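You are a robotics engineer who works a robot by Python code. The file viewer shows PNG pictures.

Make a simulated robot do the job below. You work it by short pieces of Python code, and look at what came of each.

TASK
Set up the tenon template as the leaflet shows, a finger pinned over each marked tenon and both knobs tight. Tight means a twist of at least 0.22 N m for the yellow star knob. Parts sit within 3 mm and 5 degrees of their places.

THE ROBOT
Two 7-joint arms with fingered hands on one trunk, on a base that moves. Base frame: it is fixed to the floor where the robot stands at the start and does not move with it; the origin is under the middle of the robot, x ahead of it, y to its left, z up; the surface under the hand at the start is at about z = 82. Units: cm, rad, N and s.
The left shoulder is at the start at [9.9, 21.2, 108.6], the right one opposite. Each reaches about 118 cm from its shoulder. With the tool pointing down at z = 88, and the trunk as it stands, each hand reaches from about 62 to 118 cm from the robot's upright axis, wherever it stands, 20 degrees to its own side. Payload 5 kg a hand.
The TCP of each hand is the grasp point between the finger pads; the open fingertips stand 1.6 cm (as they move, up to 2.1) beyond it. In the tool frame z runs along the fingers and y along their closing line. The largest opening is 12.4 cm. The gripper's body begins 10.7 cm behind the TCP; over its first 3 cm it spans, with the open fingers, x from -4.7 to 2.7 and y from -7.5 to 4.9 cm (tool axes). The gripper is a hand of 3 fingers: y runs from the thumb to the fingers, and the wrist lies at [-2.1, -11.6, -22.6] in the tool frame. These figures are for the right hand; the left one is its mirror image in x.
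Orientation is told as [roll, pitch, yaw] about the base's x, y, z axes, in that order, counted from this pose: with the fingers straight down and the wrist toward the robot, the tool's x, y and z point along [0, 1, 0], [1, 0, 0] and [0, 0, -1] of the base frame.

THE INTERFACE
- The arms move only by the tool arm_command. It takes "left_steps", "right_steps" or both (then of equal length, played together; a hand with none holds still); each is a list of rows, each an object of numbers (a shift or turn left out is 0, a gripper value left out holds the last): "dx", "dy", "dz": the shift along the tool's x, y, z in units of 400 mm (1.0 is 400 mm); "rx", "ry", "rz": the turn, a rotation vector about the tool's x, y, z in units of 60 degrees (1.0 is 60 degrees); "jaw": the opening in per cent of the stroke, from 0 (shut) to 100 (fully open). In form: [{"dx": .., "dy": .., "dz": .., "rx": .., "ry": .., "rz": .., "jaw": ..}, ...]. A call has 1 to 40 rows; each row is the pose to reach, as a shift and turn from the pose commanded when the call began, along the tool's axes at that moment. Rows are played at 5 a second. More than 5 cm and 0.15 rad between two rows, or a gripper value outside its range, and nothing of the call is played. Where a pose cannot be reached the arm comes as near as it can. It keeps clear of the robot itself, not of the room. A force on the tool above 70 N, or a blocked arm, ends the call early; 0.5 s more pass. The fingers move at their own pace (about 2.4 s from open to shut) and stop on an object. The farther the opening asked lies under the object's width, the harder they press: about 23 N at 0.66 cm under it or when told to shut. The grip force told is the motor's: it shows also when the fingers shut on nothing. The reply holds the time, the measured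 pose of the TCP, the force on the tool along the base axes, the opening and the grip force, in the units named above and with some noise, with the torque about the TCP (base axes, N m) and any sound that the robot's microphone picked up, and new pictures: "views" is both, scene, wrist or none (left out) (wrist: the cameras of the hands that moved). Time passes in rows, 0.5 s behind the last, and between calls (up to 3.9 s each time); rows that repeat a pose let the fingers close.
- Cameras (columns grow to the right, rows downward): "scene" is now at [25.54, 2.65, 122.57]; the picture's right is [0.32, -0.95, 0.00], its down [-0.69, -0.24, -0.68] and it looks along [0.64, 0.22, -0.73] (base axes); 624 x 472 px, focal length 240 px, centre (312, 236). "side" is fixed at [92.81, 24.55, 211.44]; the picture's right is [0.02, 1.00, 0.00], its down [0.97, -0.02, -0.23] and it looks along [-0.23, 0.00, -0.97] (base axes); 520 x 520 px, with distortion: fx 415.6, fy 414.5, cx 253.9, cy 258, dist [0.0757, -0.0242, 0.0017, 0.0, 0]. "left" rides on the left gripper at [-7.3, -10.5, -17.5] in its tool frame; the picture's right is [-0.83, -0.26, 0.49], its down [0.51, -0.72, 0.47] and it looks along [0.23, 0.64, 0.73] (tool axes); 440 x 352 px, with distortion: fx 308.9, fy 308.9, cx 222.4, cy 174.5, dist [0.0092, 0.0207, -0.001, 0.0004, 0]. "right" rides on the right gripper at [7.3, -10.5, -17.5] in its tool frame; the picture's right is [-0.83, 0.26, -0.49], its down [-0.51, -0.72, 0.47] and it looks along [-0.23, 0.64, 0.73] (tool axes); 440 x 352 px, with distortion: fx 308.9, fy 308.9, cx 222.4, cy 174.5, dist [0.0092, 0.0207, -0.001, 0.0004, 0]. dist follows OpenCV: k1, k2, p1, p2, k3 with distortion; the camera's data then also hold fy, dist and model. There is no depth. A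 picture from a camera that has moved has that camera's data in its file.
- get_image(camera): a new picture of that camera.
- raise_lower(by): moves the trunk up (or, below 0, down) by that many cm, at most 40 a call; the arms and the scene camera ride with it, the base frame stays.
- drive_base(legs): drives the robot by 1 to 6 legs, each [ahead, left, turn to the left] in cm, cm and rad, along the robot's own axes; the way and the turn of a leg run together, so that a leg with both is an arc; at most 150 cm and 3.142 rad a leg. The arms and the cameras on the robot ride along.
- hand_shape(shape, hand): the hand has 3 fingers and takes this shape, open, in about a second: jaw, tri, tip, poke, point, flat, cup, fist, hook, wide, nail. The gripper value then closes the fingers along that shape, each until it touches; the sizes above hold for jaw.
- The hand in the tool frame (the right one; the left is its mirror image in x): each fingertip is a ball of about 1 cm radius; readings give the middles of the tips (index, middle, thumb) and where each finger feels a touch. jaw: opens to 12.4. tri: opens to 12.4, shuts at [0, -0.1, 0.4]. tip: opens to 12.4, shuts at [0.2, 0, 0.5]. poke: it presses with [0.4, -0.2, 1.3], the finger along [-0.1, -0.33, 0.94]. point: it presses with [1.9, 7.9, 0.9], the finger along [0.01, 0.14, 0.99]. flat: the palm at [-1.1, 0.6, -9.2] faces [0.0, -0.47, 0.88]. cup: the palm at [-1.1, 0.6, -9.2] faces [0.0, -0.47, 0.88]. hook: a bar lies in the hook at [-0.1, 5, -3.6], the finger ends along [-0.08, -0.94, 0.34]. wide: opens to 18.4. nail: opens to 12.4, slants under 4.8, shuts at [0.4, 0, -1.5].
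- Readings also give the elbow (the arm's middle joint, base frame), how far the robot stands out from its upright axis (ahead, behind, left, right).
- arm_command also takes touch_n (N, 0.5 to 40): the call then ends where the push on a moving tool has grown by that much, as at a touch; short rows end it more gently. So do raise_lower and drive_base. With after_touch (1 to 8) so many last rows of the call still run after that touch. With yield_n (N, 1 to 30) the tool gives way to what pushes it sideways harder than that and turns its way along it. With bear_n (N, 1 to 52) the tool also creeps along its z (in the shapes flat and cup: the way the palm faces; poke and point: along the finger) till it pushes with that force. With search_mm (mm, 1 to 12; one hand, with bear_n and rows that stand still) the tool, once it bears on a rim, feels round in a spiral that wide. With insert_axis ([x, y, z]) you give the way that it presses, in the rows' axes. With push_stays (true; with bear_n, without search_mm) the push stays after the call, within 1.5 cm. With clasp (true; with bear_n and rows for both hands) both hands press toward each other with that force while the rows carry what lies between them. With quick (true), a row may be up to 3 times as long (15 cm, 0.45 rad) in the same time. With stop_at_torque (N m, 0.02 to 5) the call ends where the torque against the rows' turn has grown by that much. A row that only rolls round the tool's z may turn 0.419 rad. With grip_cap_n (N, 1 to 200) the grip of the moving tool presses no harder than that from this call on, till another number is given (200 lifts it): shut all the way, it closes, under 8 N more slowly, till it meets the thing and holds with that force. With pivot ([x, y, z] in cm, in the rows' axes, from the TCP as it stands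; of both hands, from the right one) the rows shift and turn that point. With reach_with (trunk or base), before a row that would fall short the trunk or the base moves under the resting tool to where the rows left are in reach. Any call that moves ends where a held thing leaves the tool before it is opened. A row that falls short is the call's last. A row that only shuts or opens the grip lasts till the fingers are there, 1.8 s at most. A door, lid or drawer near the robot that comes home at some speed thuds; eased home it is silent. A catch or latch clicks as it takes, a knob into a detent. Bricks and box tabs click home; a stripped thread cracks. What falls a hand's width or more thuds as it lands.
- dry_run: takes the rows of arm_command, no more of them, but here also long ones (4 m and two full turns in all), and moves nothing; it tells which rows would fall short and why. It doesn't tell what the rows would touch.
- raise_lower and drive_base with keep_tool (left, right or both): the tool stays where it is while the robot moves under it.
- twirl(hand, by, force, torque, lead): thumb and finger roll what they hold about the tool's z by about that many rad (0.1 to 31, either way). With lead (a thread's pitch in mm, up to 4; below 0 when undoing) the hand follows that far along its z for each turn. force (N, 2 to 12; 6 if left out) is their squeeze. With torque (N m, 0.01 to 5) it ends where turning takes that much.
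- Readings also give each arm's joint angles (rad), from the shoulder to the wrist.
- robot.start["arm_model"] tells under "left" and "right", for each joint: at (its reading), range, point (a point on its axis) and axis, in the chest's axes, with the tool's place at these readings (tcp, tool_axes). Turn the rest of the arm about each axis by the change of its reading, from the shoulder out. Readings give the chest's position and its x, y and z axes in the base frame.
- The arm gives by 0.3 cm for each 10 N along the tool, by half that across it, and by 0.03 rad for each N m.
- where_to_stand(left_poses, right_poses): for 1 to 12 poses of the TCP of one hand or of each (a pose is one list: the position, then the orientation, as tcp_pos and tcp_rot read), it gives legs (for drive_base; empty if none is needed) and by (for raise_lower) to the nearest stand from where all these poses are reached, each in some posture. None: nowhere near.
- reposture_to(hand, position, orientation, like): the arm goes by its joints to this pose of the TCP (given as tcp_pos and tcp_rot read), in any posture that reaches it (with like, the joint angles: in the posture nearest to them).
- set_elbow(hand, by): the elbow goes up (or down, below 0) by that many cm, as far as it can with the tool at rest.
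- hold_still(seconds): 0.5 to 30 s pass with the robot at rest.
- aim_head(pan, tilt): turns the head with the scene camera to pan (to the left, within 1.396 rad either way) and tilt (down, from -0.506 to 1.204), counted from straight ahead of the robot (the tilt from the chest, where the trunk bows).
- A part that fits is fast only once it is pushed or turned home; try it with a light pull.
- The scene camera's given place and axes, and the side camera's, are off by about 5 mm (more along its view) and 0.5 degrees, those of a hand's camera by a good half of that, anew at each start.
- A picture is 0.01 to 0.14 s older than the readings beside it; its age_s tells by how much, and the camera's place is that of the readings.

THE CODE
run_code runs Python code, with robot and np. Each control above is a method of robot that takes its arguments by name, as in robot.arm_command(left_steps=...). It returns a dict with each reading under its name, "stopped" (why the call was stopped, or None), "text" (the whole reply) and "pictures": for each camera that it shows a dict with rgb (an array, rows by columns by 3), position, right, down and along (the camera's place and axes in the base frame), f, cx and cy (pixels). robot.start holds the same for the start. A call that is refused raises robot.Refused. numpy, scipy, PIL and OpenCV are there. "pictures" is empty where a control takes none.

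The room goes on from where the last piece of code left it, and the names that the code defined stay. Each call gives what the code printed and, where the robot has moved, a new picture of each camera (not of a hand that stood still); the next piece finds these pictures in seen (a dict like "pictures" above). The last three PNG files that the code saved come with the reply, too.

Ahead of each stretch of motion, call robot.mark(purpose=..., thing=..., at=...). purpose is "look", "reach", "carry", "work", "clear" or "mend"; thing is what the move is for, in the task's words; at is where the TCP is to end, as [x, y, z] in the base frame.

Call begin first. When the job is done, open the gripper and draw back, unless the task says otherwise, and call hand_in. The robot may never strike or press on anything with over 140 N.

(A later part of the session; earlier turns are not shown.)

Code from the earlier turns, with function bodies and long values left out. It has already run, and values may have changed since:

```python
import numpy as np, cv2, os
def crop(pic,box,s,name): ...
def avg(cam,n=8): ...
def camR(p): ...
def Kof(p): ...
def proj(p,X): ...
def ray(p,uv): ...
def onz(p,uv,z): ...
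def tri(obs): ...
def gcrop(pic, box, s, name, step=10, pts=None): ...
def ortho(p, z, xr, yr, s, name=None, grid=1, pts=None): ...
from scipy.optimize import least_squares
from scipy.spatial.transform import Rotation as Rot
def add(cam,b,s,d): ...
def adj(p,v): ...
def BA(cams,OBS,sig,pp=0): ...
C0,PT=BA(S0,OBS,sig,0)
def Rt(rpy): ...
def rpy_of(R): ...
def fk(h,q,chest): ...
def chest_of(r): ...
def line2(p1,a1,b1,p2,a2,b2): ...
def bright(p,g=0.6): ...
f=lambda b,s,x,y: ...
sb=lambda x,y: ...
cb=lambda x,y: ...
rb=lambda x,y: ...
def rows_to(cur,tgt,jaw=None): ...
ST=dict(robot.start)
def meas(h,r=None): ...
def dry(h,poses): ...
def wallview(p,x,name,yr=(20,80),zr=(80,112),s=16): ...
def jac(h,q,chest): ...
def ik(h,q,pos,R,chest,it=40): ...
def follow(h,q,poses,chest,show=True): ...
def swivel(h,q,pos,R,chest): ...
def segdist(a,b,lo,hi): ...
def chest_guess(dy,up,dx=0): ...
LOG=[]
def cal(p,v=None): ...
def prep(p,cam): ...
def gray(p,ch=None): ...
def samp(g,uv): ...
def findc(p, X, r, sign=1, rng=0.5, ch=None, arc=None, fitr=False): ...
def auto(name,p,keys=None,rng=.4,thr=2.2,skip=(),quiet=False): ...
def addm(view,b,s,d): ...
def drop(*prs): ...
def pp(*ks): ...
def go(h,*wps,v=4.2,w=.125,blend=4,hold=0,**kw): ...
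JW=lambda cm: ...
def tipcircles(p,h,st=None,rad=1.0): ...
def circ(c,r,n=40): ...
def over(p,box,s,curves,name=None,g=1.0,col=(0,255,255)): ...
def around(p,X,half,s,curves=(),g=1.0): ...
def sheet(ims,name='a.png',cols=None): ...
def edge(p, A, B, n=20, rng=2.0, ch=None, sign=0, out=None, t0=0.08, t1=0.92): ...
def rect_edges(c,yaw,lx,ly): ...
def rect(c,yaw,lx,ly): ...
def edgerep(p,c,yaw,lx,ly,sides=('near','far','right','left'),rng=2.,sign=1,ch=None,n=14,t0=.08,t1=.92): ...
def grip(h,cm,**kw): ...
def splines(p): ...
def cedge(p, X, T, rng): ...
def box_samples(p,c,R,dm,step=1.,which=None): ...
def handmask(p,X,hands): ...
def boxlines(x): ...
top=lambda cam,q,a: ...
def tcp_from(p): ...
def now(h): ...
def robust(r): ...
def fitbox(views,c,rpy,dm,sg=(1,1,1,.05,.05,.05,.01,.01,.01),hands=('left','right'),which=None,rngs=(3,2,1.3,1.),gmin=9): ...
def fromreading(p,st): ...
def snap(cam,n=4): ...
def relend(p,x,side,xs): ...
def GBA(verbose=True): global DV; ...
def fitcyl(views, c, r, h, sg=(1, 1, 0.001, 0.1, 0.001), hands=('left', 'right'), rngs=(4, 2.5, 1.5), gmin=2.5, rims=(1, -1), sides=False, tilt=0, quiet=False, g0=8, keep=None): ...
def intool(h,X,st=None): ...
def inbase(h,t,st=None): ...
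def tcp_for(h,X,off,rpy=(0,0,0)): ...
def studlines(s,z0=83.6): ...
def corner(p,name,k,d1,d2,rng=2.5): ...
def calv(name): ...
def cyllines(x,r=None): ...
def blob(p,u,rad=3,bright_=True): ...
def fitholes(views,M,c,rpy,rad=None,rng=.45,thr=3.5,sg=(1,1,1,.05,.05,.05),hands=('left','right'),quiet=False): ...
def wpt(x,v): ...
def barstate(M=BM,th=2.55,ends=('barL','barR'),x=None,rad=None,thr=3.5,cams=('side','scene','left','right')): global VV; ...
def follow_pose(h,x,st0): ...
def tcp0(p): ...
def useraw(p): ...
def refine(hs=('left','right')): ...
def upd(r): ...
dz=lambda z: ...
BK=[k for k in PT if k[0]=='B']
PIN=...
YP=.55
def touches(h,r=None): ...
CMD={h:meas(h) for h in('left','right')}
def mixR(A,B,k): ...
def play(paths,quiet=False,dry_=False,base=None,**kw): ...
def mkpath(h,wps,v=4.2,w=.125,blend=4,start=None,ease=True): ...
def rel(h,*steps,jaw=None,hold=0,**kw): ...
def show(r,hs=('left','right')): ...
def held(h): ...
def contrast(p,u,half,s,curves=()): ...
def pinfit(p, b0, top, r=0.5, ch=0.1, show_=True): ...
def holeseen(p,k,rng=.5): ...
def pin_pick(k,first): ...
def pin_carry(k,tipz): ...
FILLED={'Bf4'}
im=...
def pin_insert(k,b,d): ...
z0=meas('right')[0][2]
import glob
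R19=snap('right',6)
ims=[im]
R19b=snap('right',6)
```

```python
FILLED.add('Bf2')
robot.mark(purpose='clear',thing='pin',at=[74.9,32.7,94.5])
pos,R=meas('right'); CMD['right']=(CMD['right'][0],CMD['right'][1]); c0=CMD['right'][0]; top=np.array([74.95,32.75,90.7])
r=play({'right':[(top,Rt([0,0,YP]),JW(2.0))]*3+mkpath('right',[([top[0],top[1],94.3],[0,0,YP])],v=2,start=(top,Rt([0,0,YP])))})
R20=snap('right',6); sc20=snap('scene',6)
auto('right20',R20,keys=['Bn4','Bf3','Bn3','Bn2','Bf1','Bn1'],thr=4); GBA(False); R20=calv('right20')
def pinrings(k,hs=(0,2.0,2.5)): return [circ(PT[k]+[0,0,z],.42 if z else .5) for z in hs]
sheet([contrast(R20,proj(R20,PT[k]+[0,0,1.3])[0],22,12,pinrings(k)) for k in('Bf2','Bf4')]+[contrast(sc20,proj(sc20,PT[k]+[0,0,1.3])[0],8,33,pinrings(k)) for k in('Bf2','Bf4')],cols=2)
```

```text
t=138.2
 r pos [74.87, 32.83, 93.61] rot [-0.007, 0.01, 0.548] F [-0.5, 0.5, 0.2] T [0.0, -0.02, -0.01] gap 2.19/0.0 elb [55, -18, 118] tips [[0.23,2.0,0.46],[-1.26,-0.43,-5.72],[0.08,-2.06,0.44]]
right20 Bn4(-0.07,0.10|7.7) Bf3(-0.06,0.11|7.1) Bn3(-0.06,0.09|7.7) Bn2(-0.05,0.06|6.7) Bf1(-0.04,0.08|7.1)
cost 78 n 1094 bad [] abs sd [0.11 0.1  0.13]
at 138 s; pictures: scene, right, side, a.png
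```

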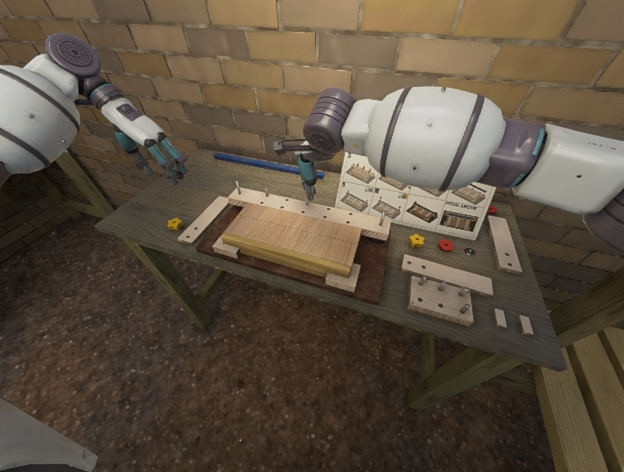

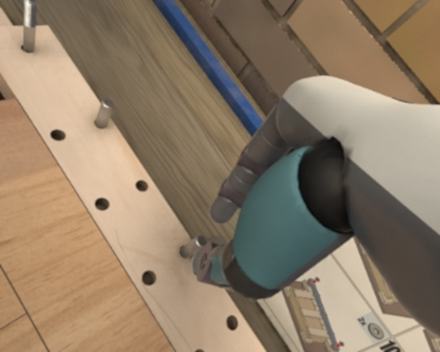

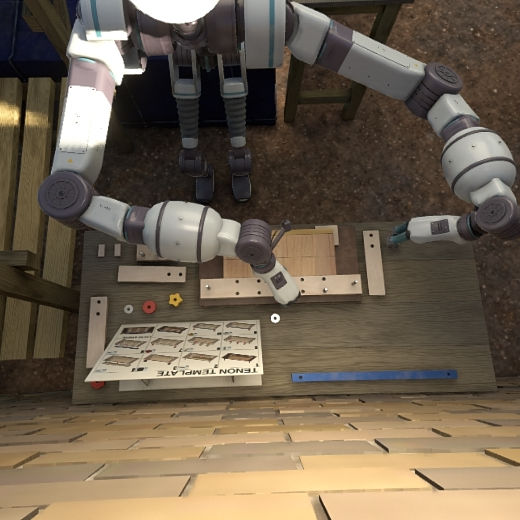

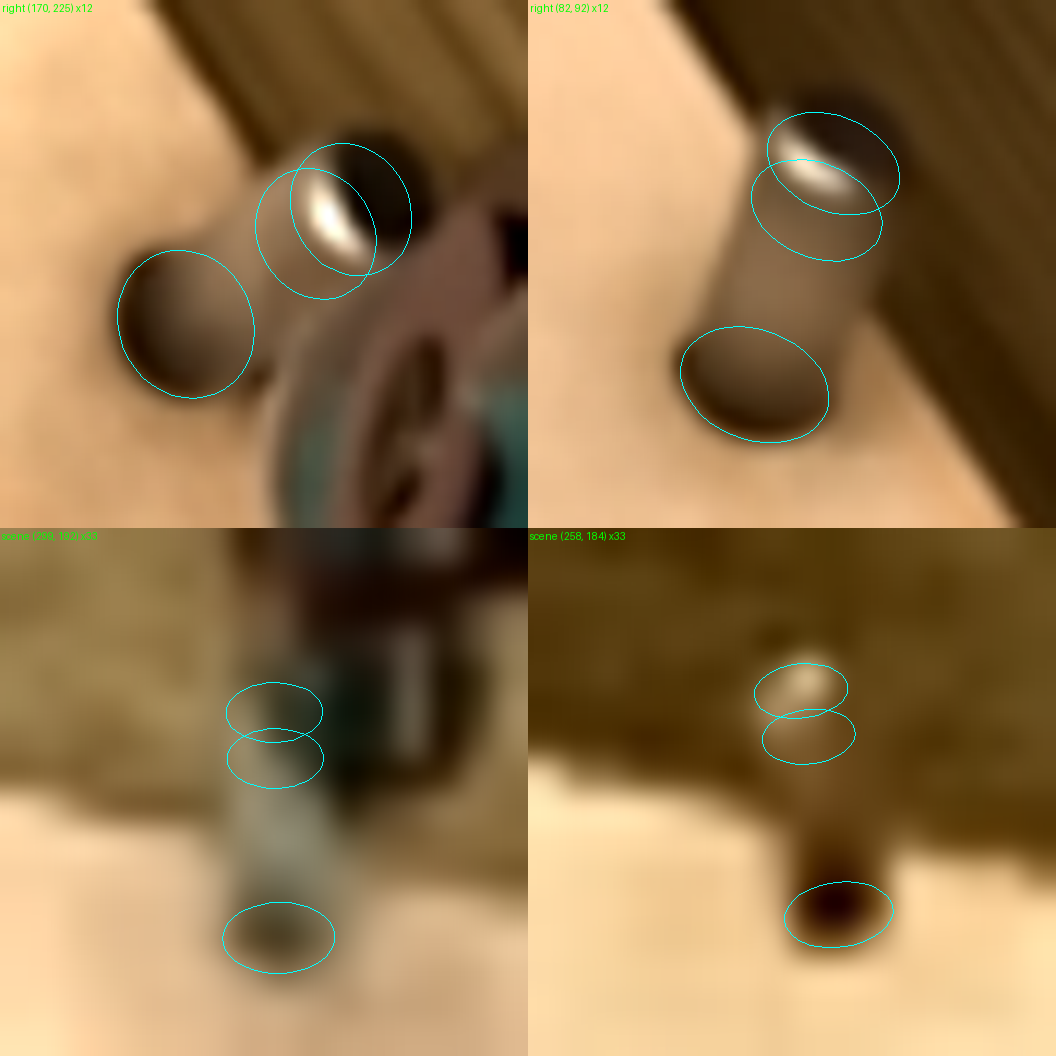

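```python
def pin_release(k):
    FILLED.add(k); pos,R=CMD['right']; robot.mark(purpose='clear',thing='pin',at=[float(pos[0]),float(pos[1]),96.0])
    r=play({'right':[(pos,R,JW(1.9))]},quiet=True)
    return [([pos[0],pos[1],96],[0,0,YP])]
CMD['right']=meas('right')
tipz=pin_pick('pn2',[([74.3,31,97],[0,0,YP])])
o=pin_carry('Bf0',tipz)
if o:
    b,d,im=o; im.save('a.png')
    if np.linalg.norm(d[:2])<.6: dep=pin_insert('Bf0',b,d)
```

```text
t=144.1
 r pos [56.53, -9.74, 86.36] rot [-0.0, 0.0, 0.548] F [0.8, 0.1, 0.2] T [-0.03, -0.03, 0.01] gap 0.62/11.2 elb [26, -55, 116] tips [[0.21,1.14,0.56],[-1.13,-0.33,-6.28],[0.03,-1.33,0.29]]
  | right_mean force: [0.12, -0.16, 0.01] | right_touch: [[0.45, 0.46, 0.54], -, [0.24, -0.66, 0.3]]
aim [56.5  -9.62 86.4 ]
t=148.4
 r pos [74.77, 19.94, 94.09] rot [-0.0, -0.0, 0.548] F [-0.6, -0.2, -1.2] T [0.01, 0.0, 0.0] gap 0.55/12.7 elb [52, -30, 118] tips [[0.25,1.01,0.59],[-1.17,-0.33,-7.09],[0.03,-1.33,0.29]]
  | right_touch: [[0.45, 0.48, 0.65], -, [0.34, -0.47, 0.3]]
pin end [ 0.46 -0.06  3.84] n 20 res 0.24
view err [[0.05, 0.1, 0.0], [0.06, 0.11, 0.0], [0.07, 0.12, 0.0]] to go [ 0.18 -0.07 -1.54]
t=151.6 STOP: stopped in row 13 (right hand): the force on the tool changed by as mu
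 r pos [75.19, 19.41, 90.75] rot [-0.003, 0.002, 0.545] F [6.6, -4.2, -2.1] T [-0.07, -0.04, 0.01] gap 0.47/13.1 elb [52, -30, 116] tips [[0.4,0.57,0.36],[-1.17,-0.33,-7.09],[-0.25,-0.53,0.12]]
  | right_touch: [[0.43, -0.03, 0.34], -, -]
depth 1.80
at 152 s; pictures: scene, right, side, a.png
```

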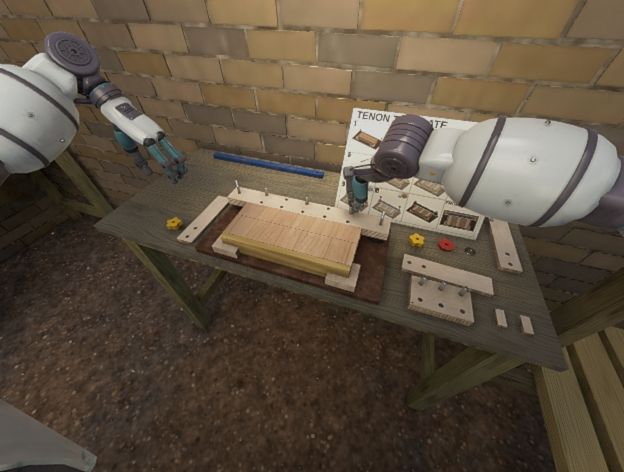

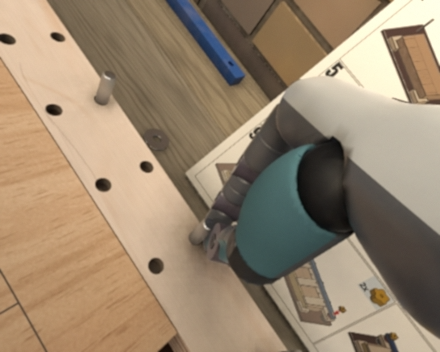

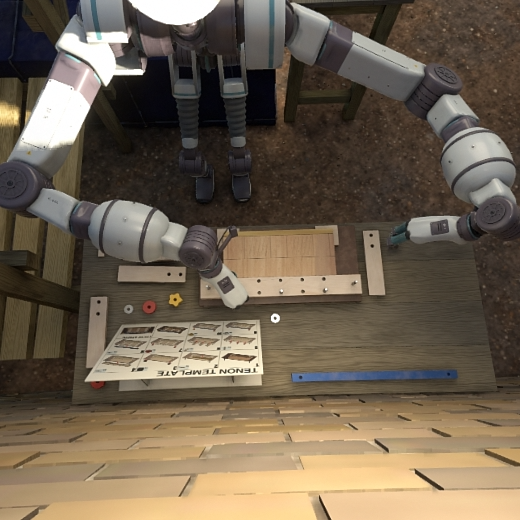

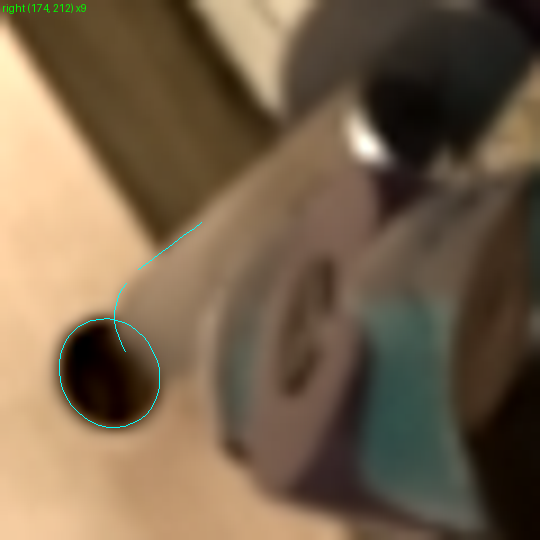

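```python
CMD['right']=(np.array([75.0,19.7,90.8]),CMD['right'][1]) if 0 else CMD['right']
def pin_pick(k,first):
    t=tcp_for('right',list(PIN[k])+[86.4],[.03,0,0],[0,0,YP])
    robot.mark(purpose='reach',thing='pin',at=t.round(1).tolist())
    r=go('right',*first,([t[0]+1,t[1]+3,96.5],[0,0,YP],JW(2.0)),([t[0],t[1],92.5],[0,0,YP]),([t[0],t[1],88.9],[0,0,YP]),quiet=True)
    e=t-meas('right')[0]; e[2]=t[2]-(meas('right')[0][2]+CMD['right'][0][2])/2
    e[:2]*=.7
    r=rel('right',[e[0],e[1],e[2]*.3],[e[0],e[1],e[2]*.7],e,quiet=True)
    if any(t_ is not None for t_ in touches('right')): show(r,('right',))
    r=grip('right',0,grip_cap_n=10); print('aim',t)
    return meas('right')[0][2]-82.52
def pin_insert(k,b,d):
    H_=PT[k]; robot.mark(purpose='work',thing='pin',at=[float(H_[0]),float(H_[1]),float(H_[2]-1.8+b[2])])
    a=np.array([d[0],d[1],0]); z0=-d[2]
    r=rel('right',*[a+[0,0,-z] for z in np.r_[z0*.3,z0*.6,z0-.3,z0-.05,z0+.2,z0+.5,z0+.9,z0+1.3,z0+1.6,z0+1.75]],touch_n=4.5)
    dep=H_[2]-(meas('right')[0][2]-b[2]); print('depth %.2f'%dep)
    if dep<1.0 and held('right'):
        r=rel('right',(0,0,0),hold=2,bear_n=5,search_mm=3); dep=H_[2]-(meas('right')[0][2]-b[2]); print('depth %.2f'%dep)
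    return dep
first=pin_release('Bf0'); show(LOG[-1],('right',))
tipz=pin_pick('pf0',first)
sc21=snap('scene',6); sd21=snap('side',3)
im2=[contrast(sc21,proj(sc21,PT[k]+[0,0,1.3])[0],9,30,pinrings(k,(0,2.75))) for k in('Bf0','Bf2')]
o=pin_carry('Bn4',tipz)
if o:
    b,d,im=o; sheet([im]+im2)
```

```text
t=153.4
 r pos [75.35, 19.26, 90.62] rot [-0.003, 0.003, 0.545] F [0.1, 0.3, 0.9] T [0.0, 0.01, -0.01] gap 1.79/0.1 elb [52, -30, 116] tips [[0.14,1.94,0.49],[-1.18,-0.42,-5.65],[-0.09,-2.05,0.38]]
  | right_mean force: [0.7, -0.29, 0.27]
t=158.5
 r pos [60.66, -0.48, 86.16] rot [0.007, -0.003, 0.553] F [-0.8, 0.3, 0.2] T [0.04, 0.0, 0.01] gap 0.34/10.0 elb [36, -50, 114] tips [[0.36,1.1,0.54],[-1.18,-0.46,-6.44],[0.05,-1.24,0.35]]
  | right_mean force: [-0.3, -0.16, 0.36] | right_touch: [[0.12, 0.46, 0.48], -, [-0.11, -0.45, 0.47]]
aim [60.76 -0.64 86.4 ]
t=163.3
 r pos [70.68, 46.41, 94.24] rot [-0.001, -0.001, 0.552] F [-1.0, 0.4, 0.2] T [0.01, -0.01, -0.01] gap 0.28/9.8 elb [56, -5, 118] tips [[0.38,1.15,0.53],[-1.19,-0.28,-7.13],[-0.03,-1.3,0.28]]
  | right_touch: [[0.16, 0.5, 0.48], -, [-0.11, -0.35, 0.46]]
pin end [-0.11 -0.    3.65] n 18 res 0.15
view err [] to go [ 0.14 -0.18 -1.9 ]
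at 163 s; pictures: scene, right, side, a.png
```

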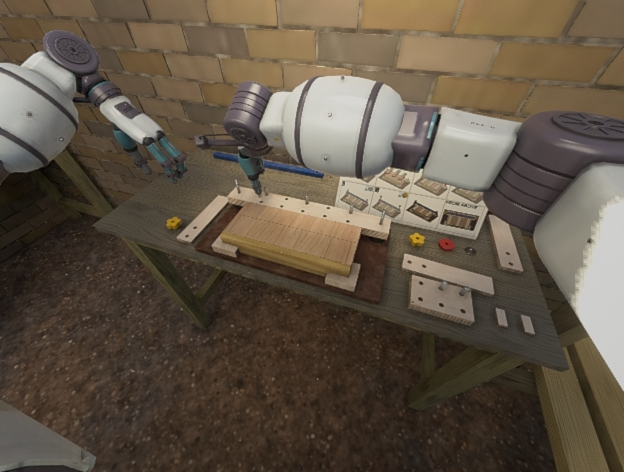

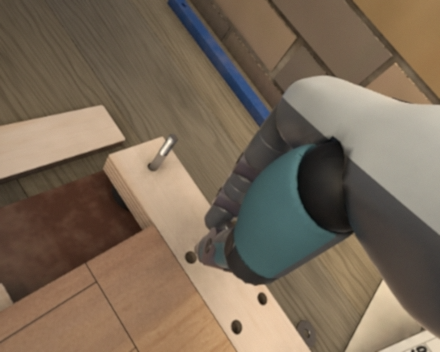

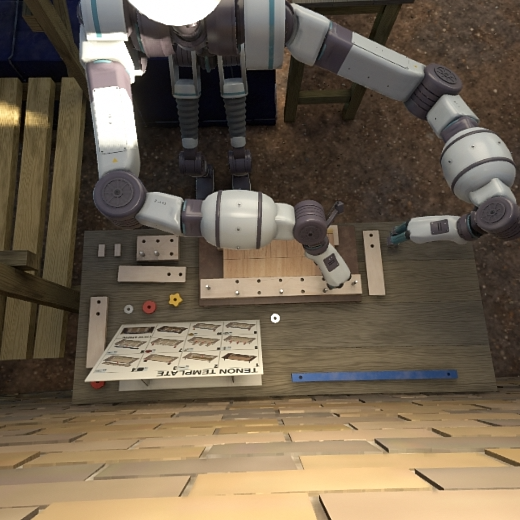

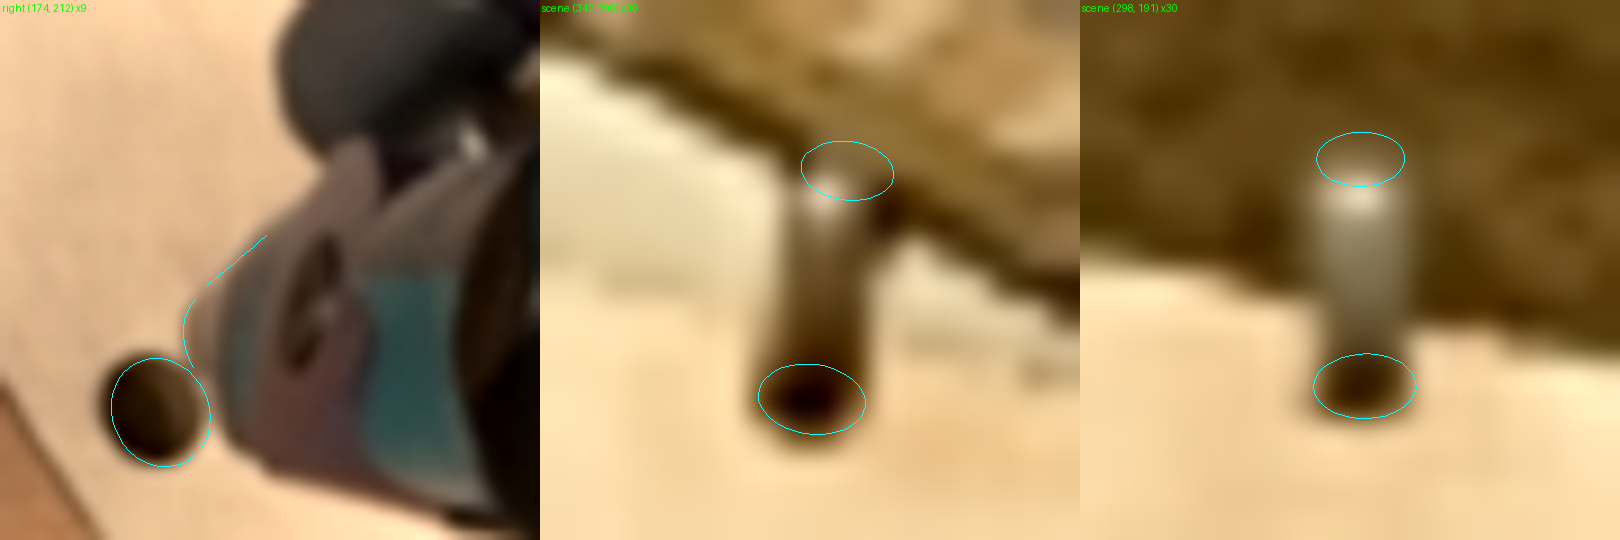

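```python
def viewerr(p,k):
    es=[]
    for q in BK:
        u=proj(p,PT[q])[0]
        if q in FILLED or not(8<u[0]<432 and 8<u[1]<344) or np.linalg.norm(PT[q]-PT[k])>8: continue
        cc,s=holeseen(p,q)
        if s>4.5 and np.linalg.norm(cc-PT[q])<.45: es.append(cc-PT[q])
    print('view err',np.round(es,2).tolist()); return np.median(es,0) if es else np.zeros(3)
p=snap('right',5); e=viewerr(p,'Bn4'); d=PT['Bn4']+e-inbase('right',b); print(d)
dep=pin_insert('Bn4',b,d)
```

```text
view err [[-0.07, 0.05, 0.0], [-0.05, 0.05, 0.0], [-0.07, 0.07, 0.0]]
[ 0.07 -0.13 -1.9 ]
t=165.1 STOP: stopped in row 6 (right hand): the force on the tool changed by as muc
 r pos [70.91, 46.09, 92.24] rot [-0.001, -0.002, 0.554] F [-0.6, -0.1, -0.1] T [-0.01, 0.04, 0.0] gap 0.26/10.3 elb [56, -6, 116] tips [[0.38,1.15,0.53],[-1.19,-0.28,-7.13],[0.15,-1.22,0.37]]
  | right_touch: [[-0.05, 0.51, 0.5], -, [0.01, -0.5, 0.48]]
depth 0.10
t=166.1 STOP: stopped in row 3 (right hand): the held thing left the tool; the comma
 r pos [70.87, 46.03, 92.06] rot [-0.002, -0.002, 0.553] F [-0.9, -1.6, -0.3] T [0.0, 0.02, 0.0] gap 0.0/4.2 elb [56, -6, 116] tips [[0.3,0.89,0.58],[-1.39,-0.5,-5.66],[0.0,-0.9,0.45]]
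  | right_mean force: [0.0, 0.32, 0.0]
depth 0.28
at 166 s; pictures: scene, right, side
```

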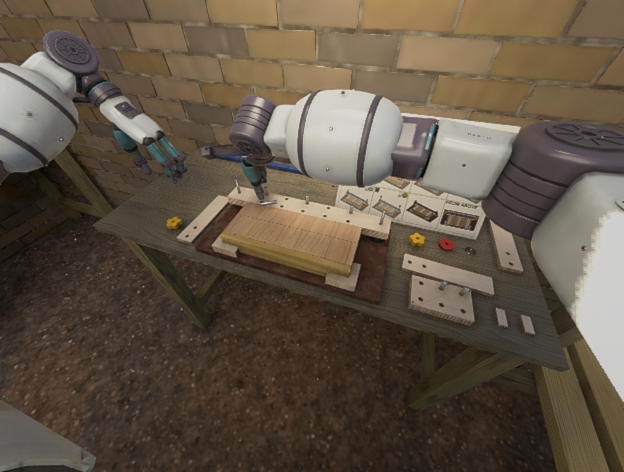

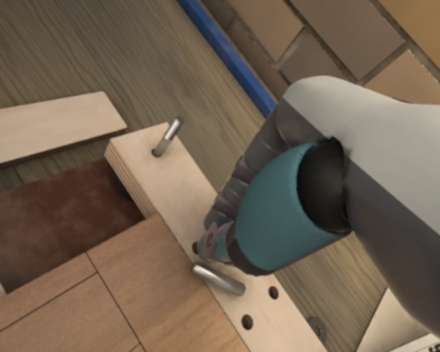

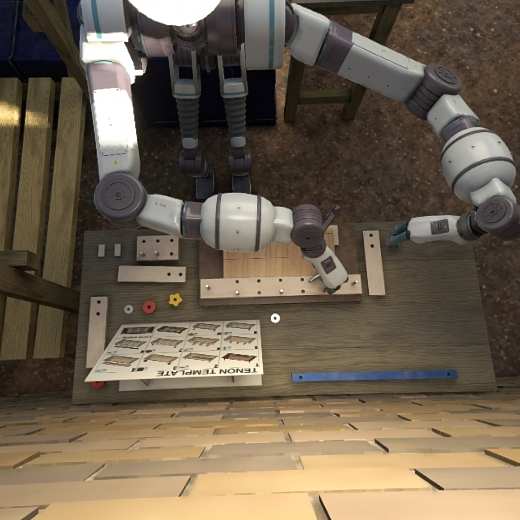

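```python
p=snap('right',5); sd=snap('side',3); sc=snap('scene',4)
X=np.array([70,43,89])
sheet([around(p,X,70,4.5,g=.8),around(sd,X,30,10.5,g=.8),around(sc,X,30,10.5,g=.8)])
```

```text
at 166 s; pictures: a.png
```

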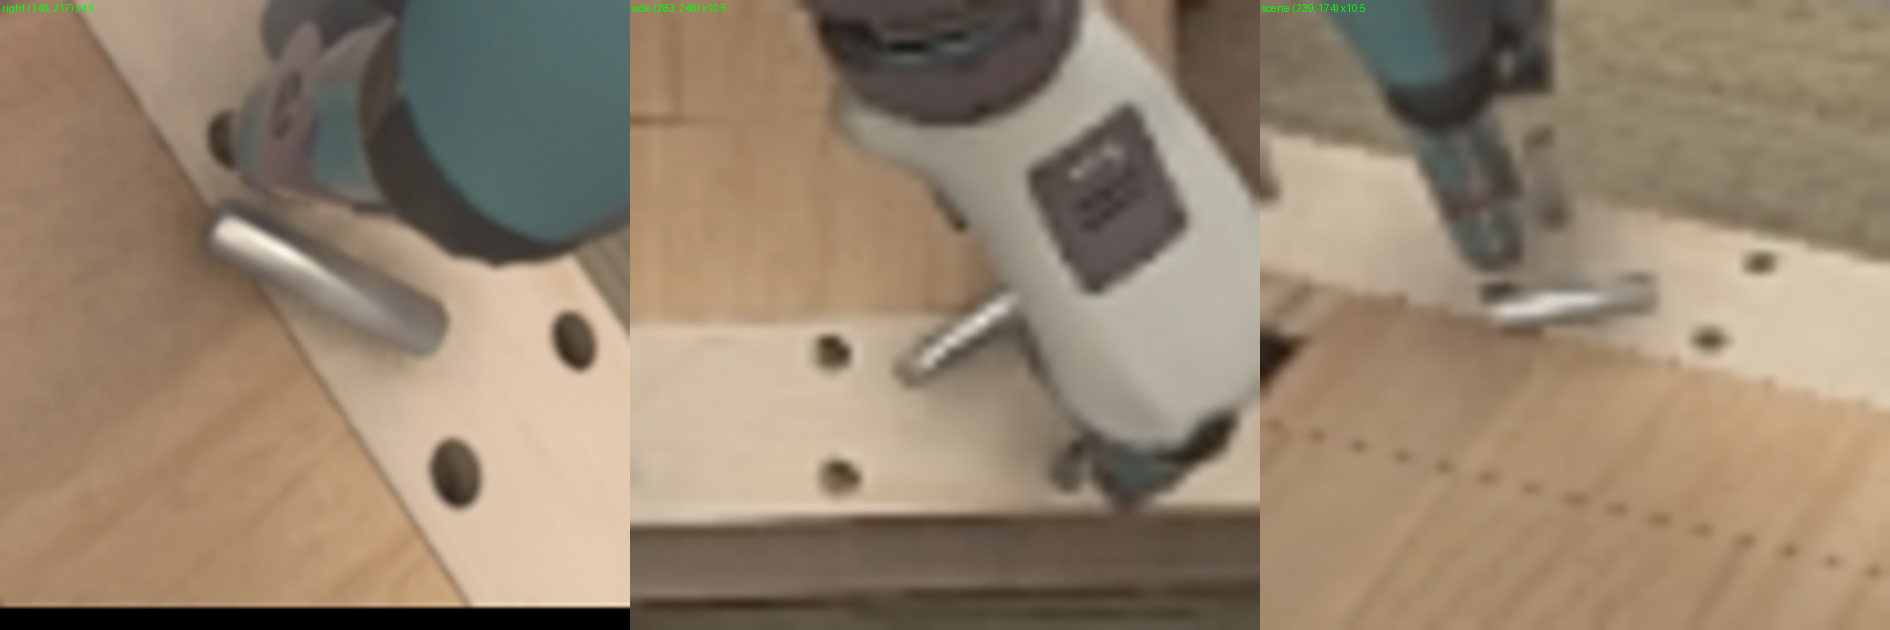

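```python
def fitrod(views,A,B,r=.5,L=None,zfix=None,rngs=(3,2,1.3),gmin=5,hands=('right',),sgp=.5,keep=None,quiet=False):
    # rod from A to B: silhouettes and end caps
    x=np.r_[A,B].astype(float); x0=x.copy()
    def model(p,x):
        A,B=x[:3],x[3:]; u=(B-A)/np.linalg.norm(B-A); X=[];T=[]
        for t in np.linspace(.08,.92,14):
            c=A+(B-A)*t; n=np.cross(u,c-p['position']); n/=np.linalg.norm(n)
            X+=[c+r*n,c-r*n]; T+=[u,u]
        for c,s in((A,-1),(B,1)):
            v=c-p['position']; n=np.cross(u,v); n/=np.linalg.norm(n); m=np.cross(n,u)
            w=v/np.linalg.norm(v); o=s*(u-(u@w)*w); m=m if m@o>0 else -m
            for a in(-.5,0,.5): X.append(c+(r-.08)*(np.cos(a)*m+np.sin(a)*n)); T.append(-np.sin(a)*m+np.cos(a)*n)
        return np.array(X),np.array(T)
    for rng in rngs:
        D=[]
        for p in views:
            X,T=model(p,x); u,nr,g=cedge(p,X,T,rng*(1 if p['cam'] in('left','right') else .5)); ok=g>gmin
            if hands and p['cam'] not in hands: ok&=handmask(p,X,hands)
            if keep: ok&=keep(p,X)
            D.append((p,ok,u,nr,np.minimum(1,g/15)))
        def res(x,parts=False):
            rr=[(((proj(p,model(p,x)[0])-u)*nr).sum(1)*w/.4)[ok] for p,ok,u,nr,w in D]
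            if parts: return rr
            ex=[(x-x0)/sgp]
            if L: ex.append([(np.linalg.norm(x[3:]-x[:3])-L)/.02])
            if zfix: ex.append((x[[2,5]]-zfix)/.02)
            return np.concatenate([robust(a)*.6 for a in rr]+ex)
        x=least_squares(res,x).x
    if not quiet: print('rod',x[:3],x[3:],'L %.2f'%np.linalg.norm(x[3:]-x[:3]),'dir',((x[3:]-x[:3])/np.linalg.norm(x[3:]-x[:3])).round(3).tolist(),[(len(a),round(float(np.median(abs(a))*.4),2)) for a in res(x,True) if len(a)])
    return x,{p['cam']:[q[None] for q in model(p,x)[0]] for p in views}
A=onz(p,f((148,217),4.5,220,225),89.2); B=onz(p,f((148,217),4.5,437,335),89.2); print(A,B,onz(sd,[f((283,247),10.5,273,373),f((283,247),10.5,385,298)],89.2))
print([(holeseen(p,k)[0]-PT[k]).round(2) for k in('Bn3','Bf3')])
xr,cv=fitrod([p,sd,sc],A,B,zfix=89.2)
A,B=xr[:3],xr[3:]; u=(B-A)/np.linalg.norm(B-A); yawp=np.arctan2(u[0],-u[1]); print('yaw',yawp)
def Rtilt(yaw,phi): return Rt([0,0,yaw])@Rot.from_rotvec([0,phi,0]).as_matrix()   # phi>0: fingers point toward tool +x
Rp_=Rtilt(yawp,-np.radians(25)); Ri_=Rtilt(-.45,np.radians(65)); print(Rp_[:,2],Ri_[:,2],rpy_of(Rp_),rpy_of(Ri_))
g=A+u*1.1
poses=[np.r_[g+[0,0,6],rpy_of(Rp_)],np.r_[g+[0,0,0],rpy_of(Rp_)],np.r_[g+[0,0,7],rpy_of(Rp_)],np.r_[70.9,46.1,97,rpy_of(Ri_)],np.r_[70.9,46.1,91,rpy_of(Ri_)]]
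print(dry('right',poses)['text'])
q=follow('right',ST['right_joint angles'],poses,chest_of(ST))
around(p,(A+B)/2,45,8,cv['right']).save('a.png')
```

```text
[69.47 45.06 89.2 ] [71.76 41.42 89.2 ] [[71.84 41.6  89.2 ]
 [69.75 44.92 89.2 ]]
[array([-0.16, -0.01,  0.  ]), array([-0.16, -0.01,  0.  ])]
rod [69.38 45.04 89.2 ] [71.61 41.58 89.2 ] L 4.12 dir [0.542, -0.841, 0.0] [(24, 0.11), (7, 0.17), (28, 0.23)]
yaw 0.5725566991325701
[ 0.23 -0.36 -0.91] [ 0.39  0.82 -0.42] [-0.44  0.    0.57] [ 1.13  0.   -0.45]
every row is in reach
right fingertips at the last pose, as now bent (base frame): [[72.0, 46.3, 91.0], [68.0, 41.2, 92.2], [70.3, 46.8, 90.8]]
r [69.97 44.11 95.2  -0.44  0.    0.57] err 0.0 q [ 2.21 -0.16 -1.74  1.47 -2.22  1.44 -2.13] elb [ 54.   1. 124.] wr [ 56.  44. 117.]
r [69.97 44.11 89.2  -0.44  0.    0.57] err 0.0 q [ 2.14 -0.18 -1.8   1.45 -2.28  1.4  -2.08] elb [ 54.   1. 120.] wr [ 56.  44. 111.]
r [69.97 44.11 96.2  -0.44  0.    0.57] err 0.0 q [ 2.22 -0.16 -1.73  1.47 -2.21  1.44 -2.13] elb [ 54.   0. 124.] wr [ 56.  44. 118.]
r [70.9  46.1  97.    1.13  0.   -0.45] err 0.0 q [ 2.3  -0.03 -2.07  1.81 -2.86  1.21  0.18] elb [ 55.  -6. 127.] wr [ 51.  32. 105.]
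r [70.9  46.1  91.    1.13  0.   -0.45] err 0.0 q [ 2.39 -0.19 -2.31  1.76 -2.86  1.16  0.47] elb [ 53.   1. 130.] wr [51. 32. 99.]
at 166 s; pictures: scene, side, a.png
```

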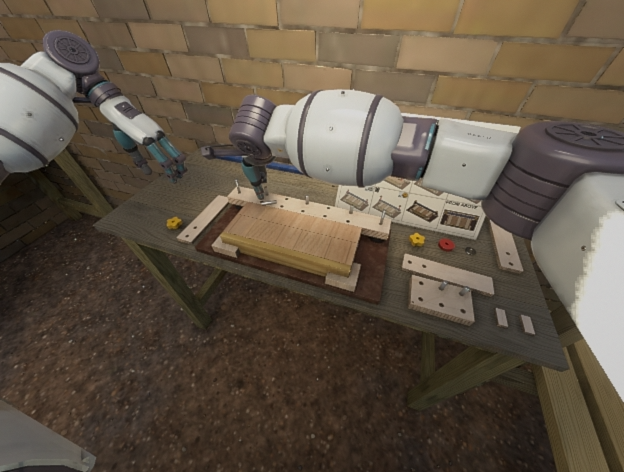

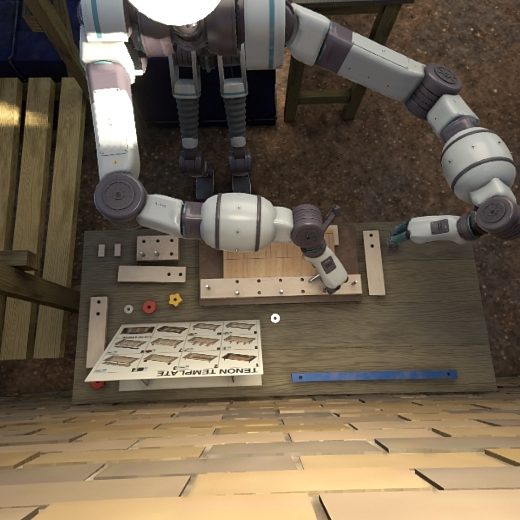

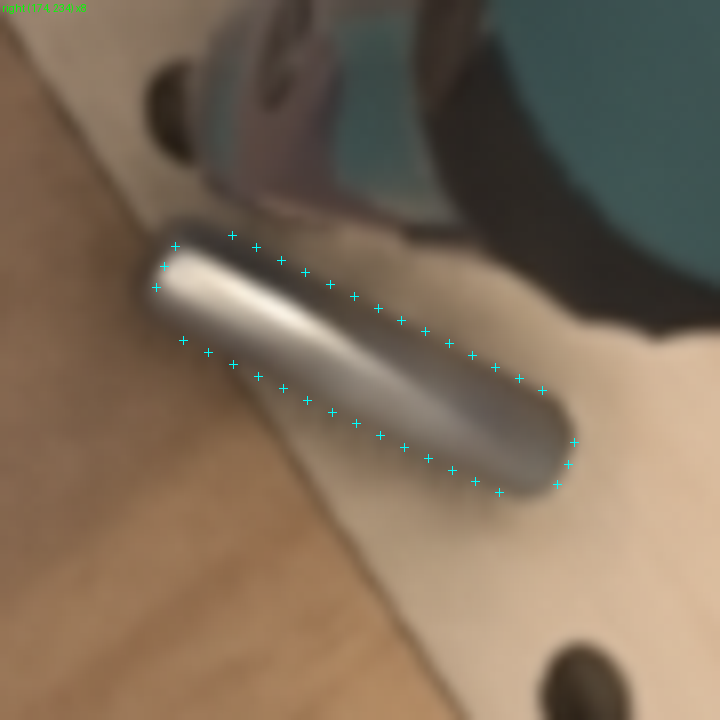

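```python
A=np.array([69.35,45.18,89.2]); B=np.array([71.7,41.53,89.2]); u=(B-A)/np.linalg.norm(B-A); g=A+u*1.15
ep=rpy_of(Rp_); robot.mark(purpose='mend',thing='fallen pin',at=g.round(1).tolist())
CMD['right']=meas('right')
p0=CMD['right'][0]
r=go('right',([p0[0],p0[1],94],[0,0,YP]),(g-Rp_[:,2]*7.5,ep),v=2.5,blend=1)
r=upd(robot.hand_shape(shape='nail',hand='right')); show(r,('right',))
r=go('right',(g-Rp_[:,2]*7,ep,JW(2.2)),(g-Rp_[:,2]*3.2,ep),v=.6,hold=1)
p=snap('right',5); sd=snap('side',3); sc=snap('scene',4)
sheet([around(p,g+[0,0,1.5],55,7,tipcircles(p,'right',rad=.8)+[np.array([A,B])],g=.7),around(sc,g+[0,0,3],26,15,tipcircles(sc,'right',rad=.8)+[np.array([A,B])],g=.7)])
```

```text
t=168.1
 r pos [68.36, 46.88, 96.01] rot [-0.438, -0.001, 0.573] F [-0.4, -0.3, -0.4] T [-0.02, -0.02, 0.02] gap 0.0/10.1 elb [54, 3, 120] tips [[0.38,0.71,0.48],[-1.31,-0.33,-7.11],[0.02,-0.75,0.21]]
t=169.0
 r pos [68.37, 46.88, 96.02] rot [-0.438, -0.002, 0.573] F [0.1, 0.0, -0.6] T [0.03, -0.02, -0.02] gap 11.34/0.1 elb [54, 3, 120] tips [[-0.04,6.17,0.61],[-1.31,-0.5,-5.76],[0.05,-6.73,0.41]]
t=172.2
 r pos [69.32, 45.39, 92.03] rot [-0.438, -0.0, 0.574] F [-0.6, -0.6, -0.1] T [0.01, 0.02, 0.03] gap 2.32/0.1 elb [54, 1, 116] tips [[0.46,2.03,-1.45],[-1.34,-0.48,-5.77],[0.27,-2.27,-1.65]]
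at 172 s; pictures: scene, right, side, a.png
```

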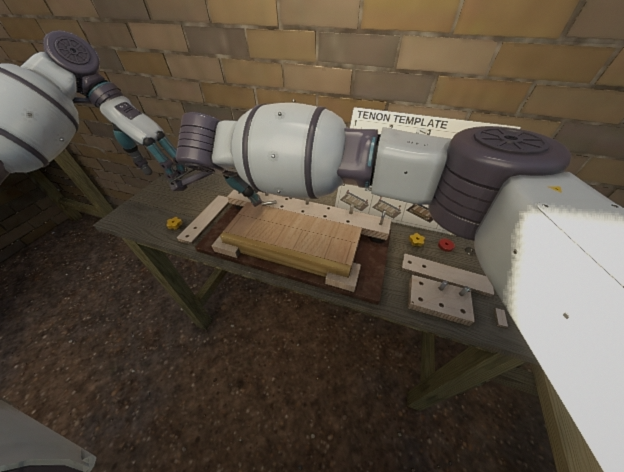

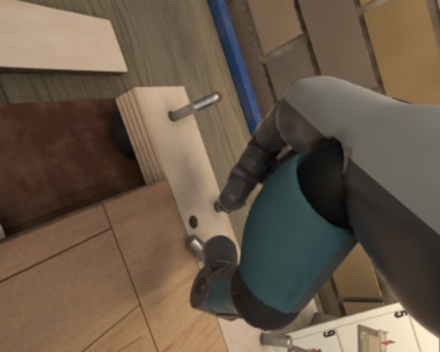

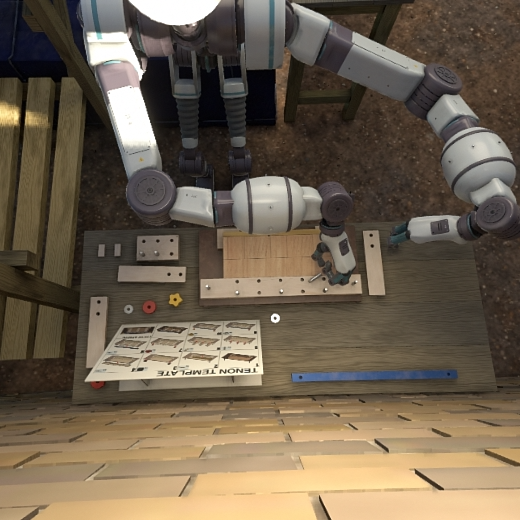

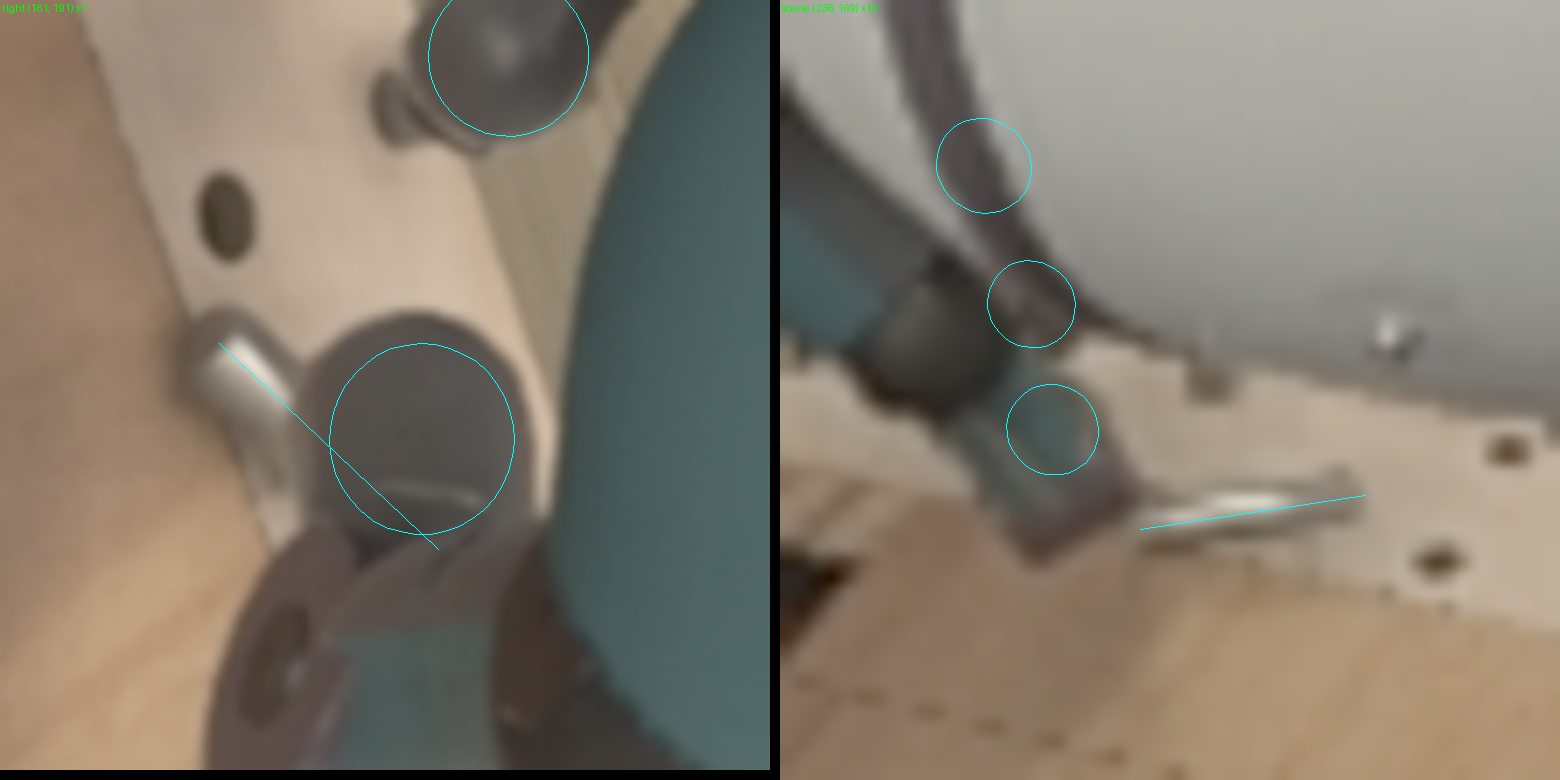

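```python
pos,R=meas('right')
grid=[np.array([pos+R@np.array([.4,y,z]) for y in(-8,8)]) for z in(0,-2,-4)]+[np.array([pos+R@np.array([.4,y,z]) for z in(0,-6)]) for y in(-6,-4,-2,0,2,4,6)]
sheet([around(sd,g+[0,0,4],30,14,grid,g=.7),over(p,(150,90,340,350),3.2,grid,g=.7)])
```

```text
at 172 s; pictures: a.png
```

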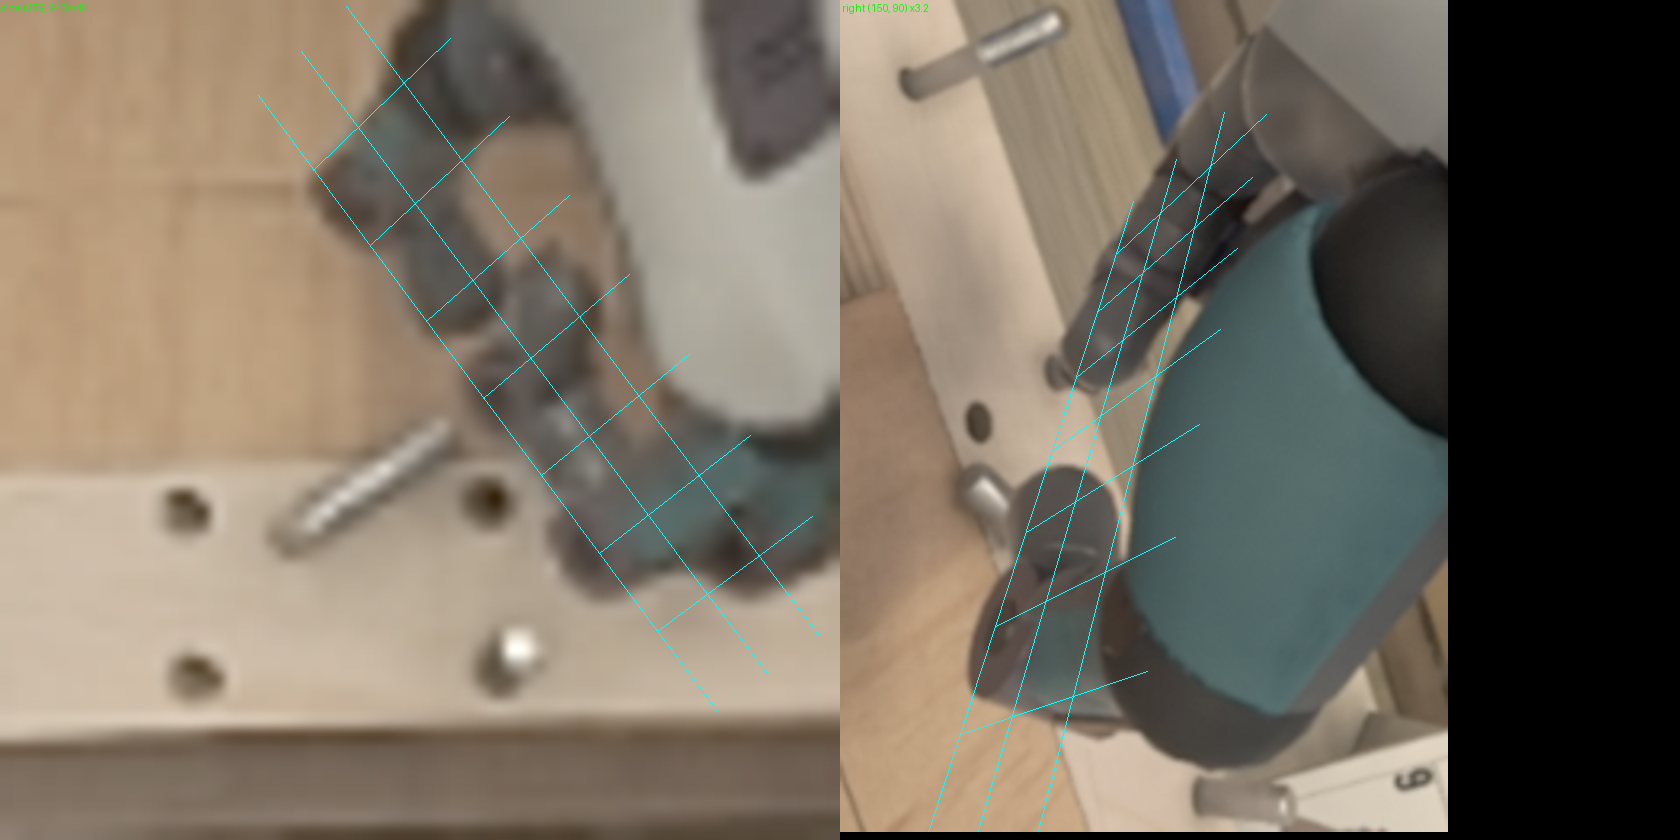

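```python
g=B-u*.95; YN=yawp-.11
t=tcp_for('right',[g[0],g[1],92.0],[.37,-.1,0],[0,0,YN])
r=go('right',([t[0]-.3,t[1]+.8,92.8],[-.1,0,YN],JW(2.0)),(t,[0,0,YN]),v=1.5,blend=1,hold=1)
p=snap('right',5); sd=snap('side',3); sc=snap('scene',4)
es=[(k,(holeseen(p,k)[0]-PT[k]).round(2),round(holeseen(p,k)[1],1)) for k in('Bn4','Bn3','Bf3')]; print(es)
pos,R=meas('right'); print('standing pin in tool',intool('right',PT['Bf4']+[0,0,2.75]),'g',intool('right',g))
sheet([around(p,g+[0,0,1.5],65,6,tipcircles(p,'right',rad=.8)+[np.array([A,B])],g=.7),around(sc,g+[0,0,3],26,15,tipcircles(sc,'right',rad=.8)+[np.array([A,B])],g=.7)])
```

```text
t=174.0
 r pos [71.53, 42.03, 92.02] rot [0.0, -0.002, 0.461] F [-0.1, -0.3, -0.2] T [-0.01, 0.03, 0.03] gap 2.07/0.1 elb [55, -9, 113] tips [[0.46,2.03,-1.45],[-1.34,-0.48,-5.77],[0.3,-2.14,-1.63]]
[('Bn4', array([-0.16, -0.  ,  0.  ]), np.float64(6.2)), ('Bn3', array([0.46, 0.39, 0.  ]), np.float64(0.4)), ('Bf3', array([-0.48,  0.27,  0.  ]), np.float64(1.3))]
standing pin in tool [2.37 4.49 0.6 ] g [ 0.42 -0.18  2.82]
at 174 s; pictures: scene, right, side, a.png
```

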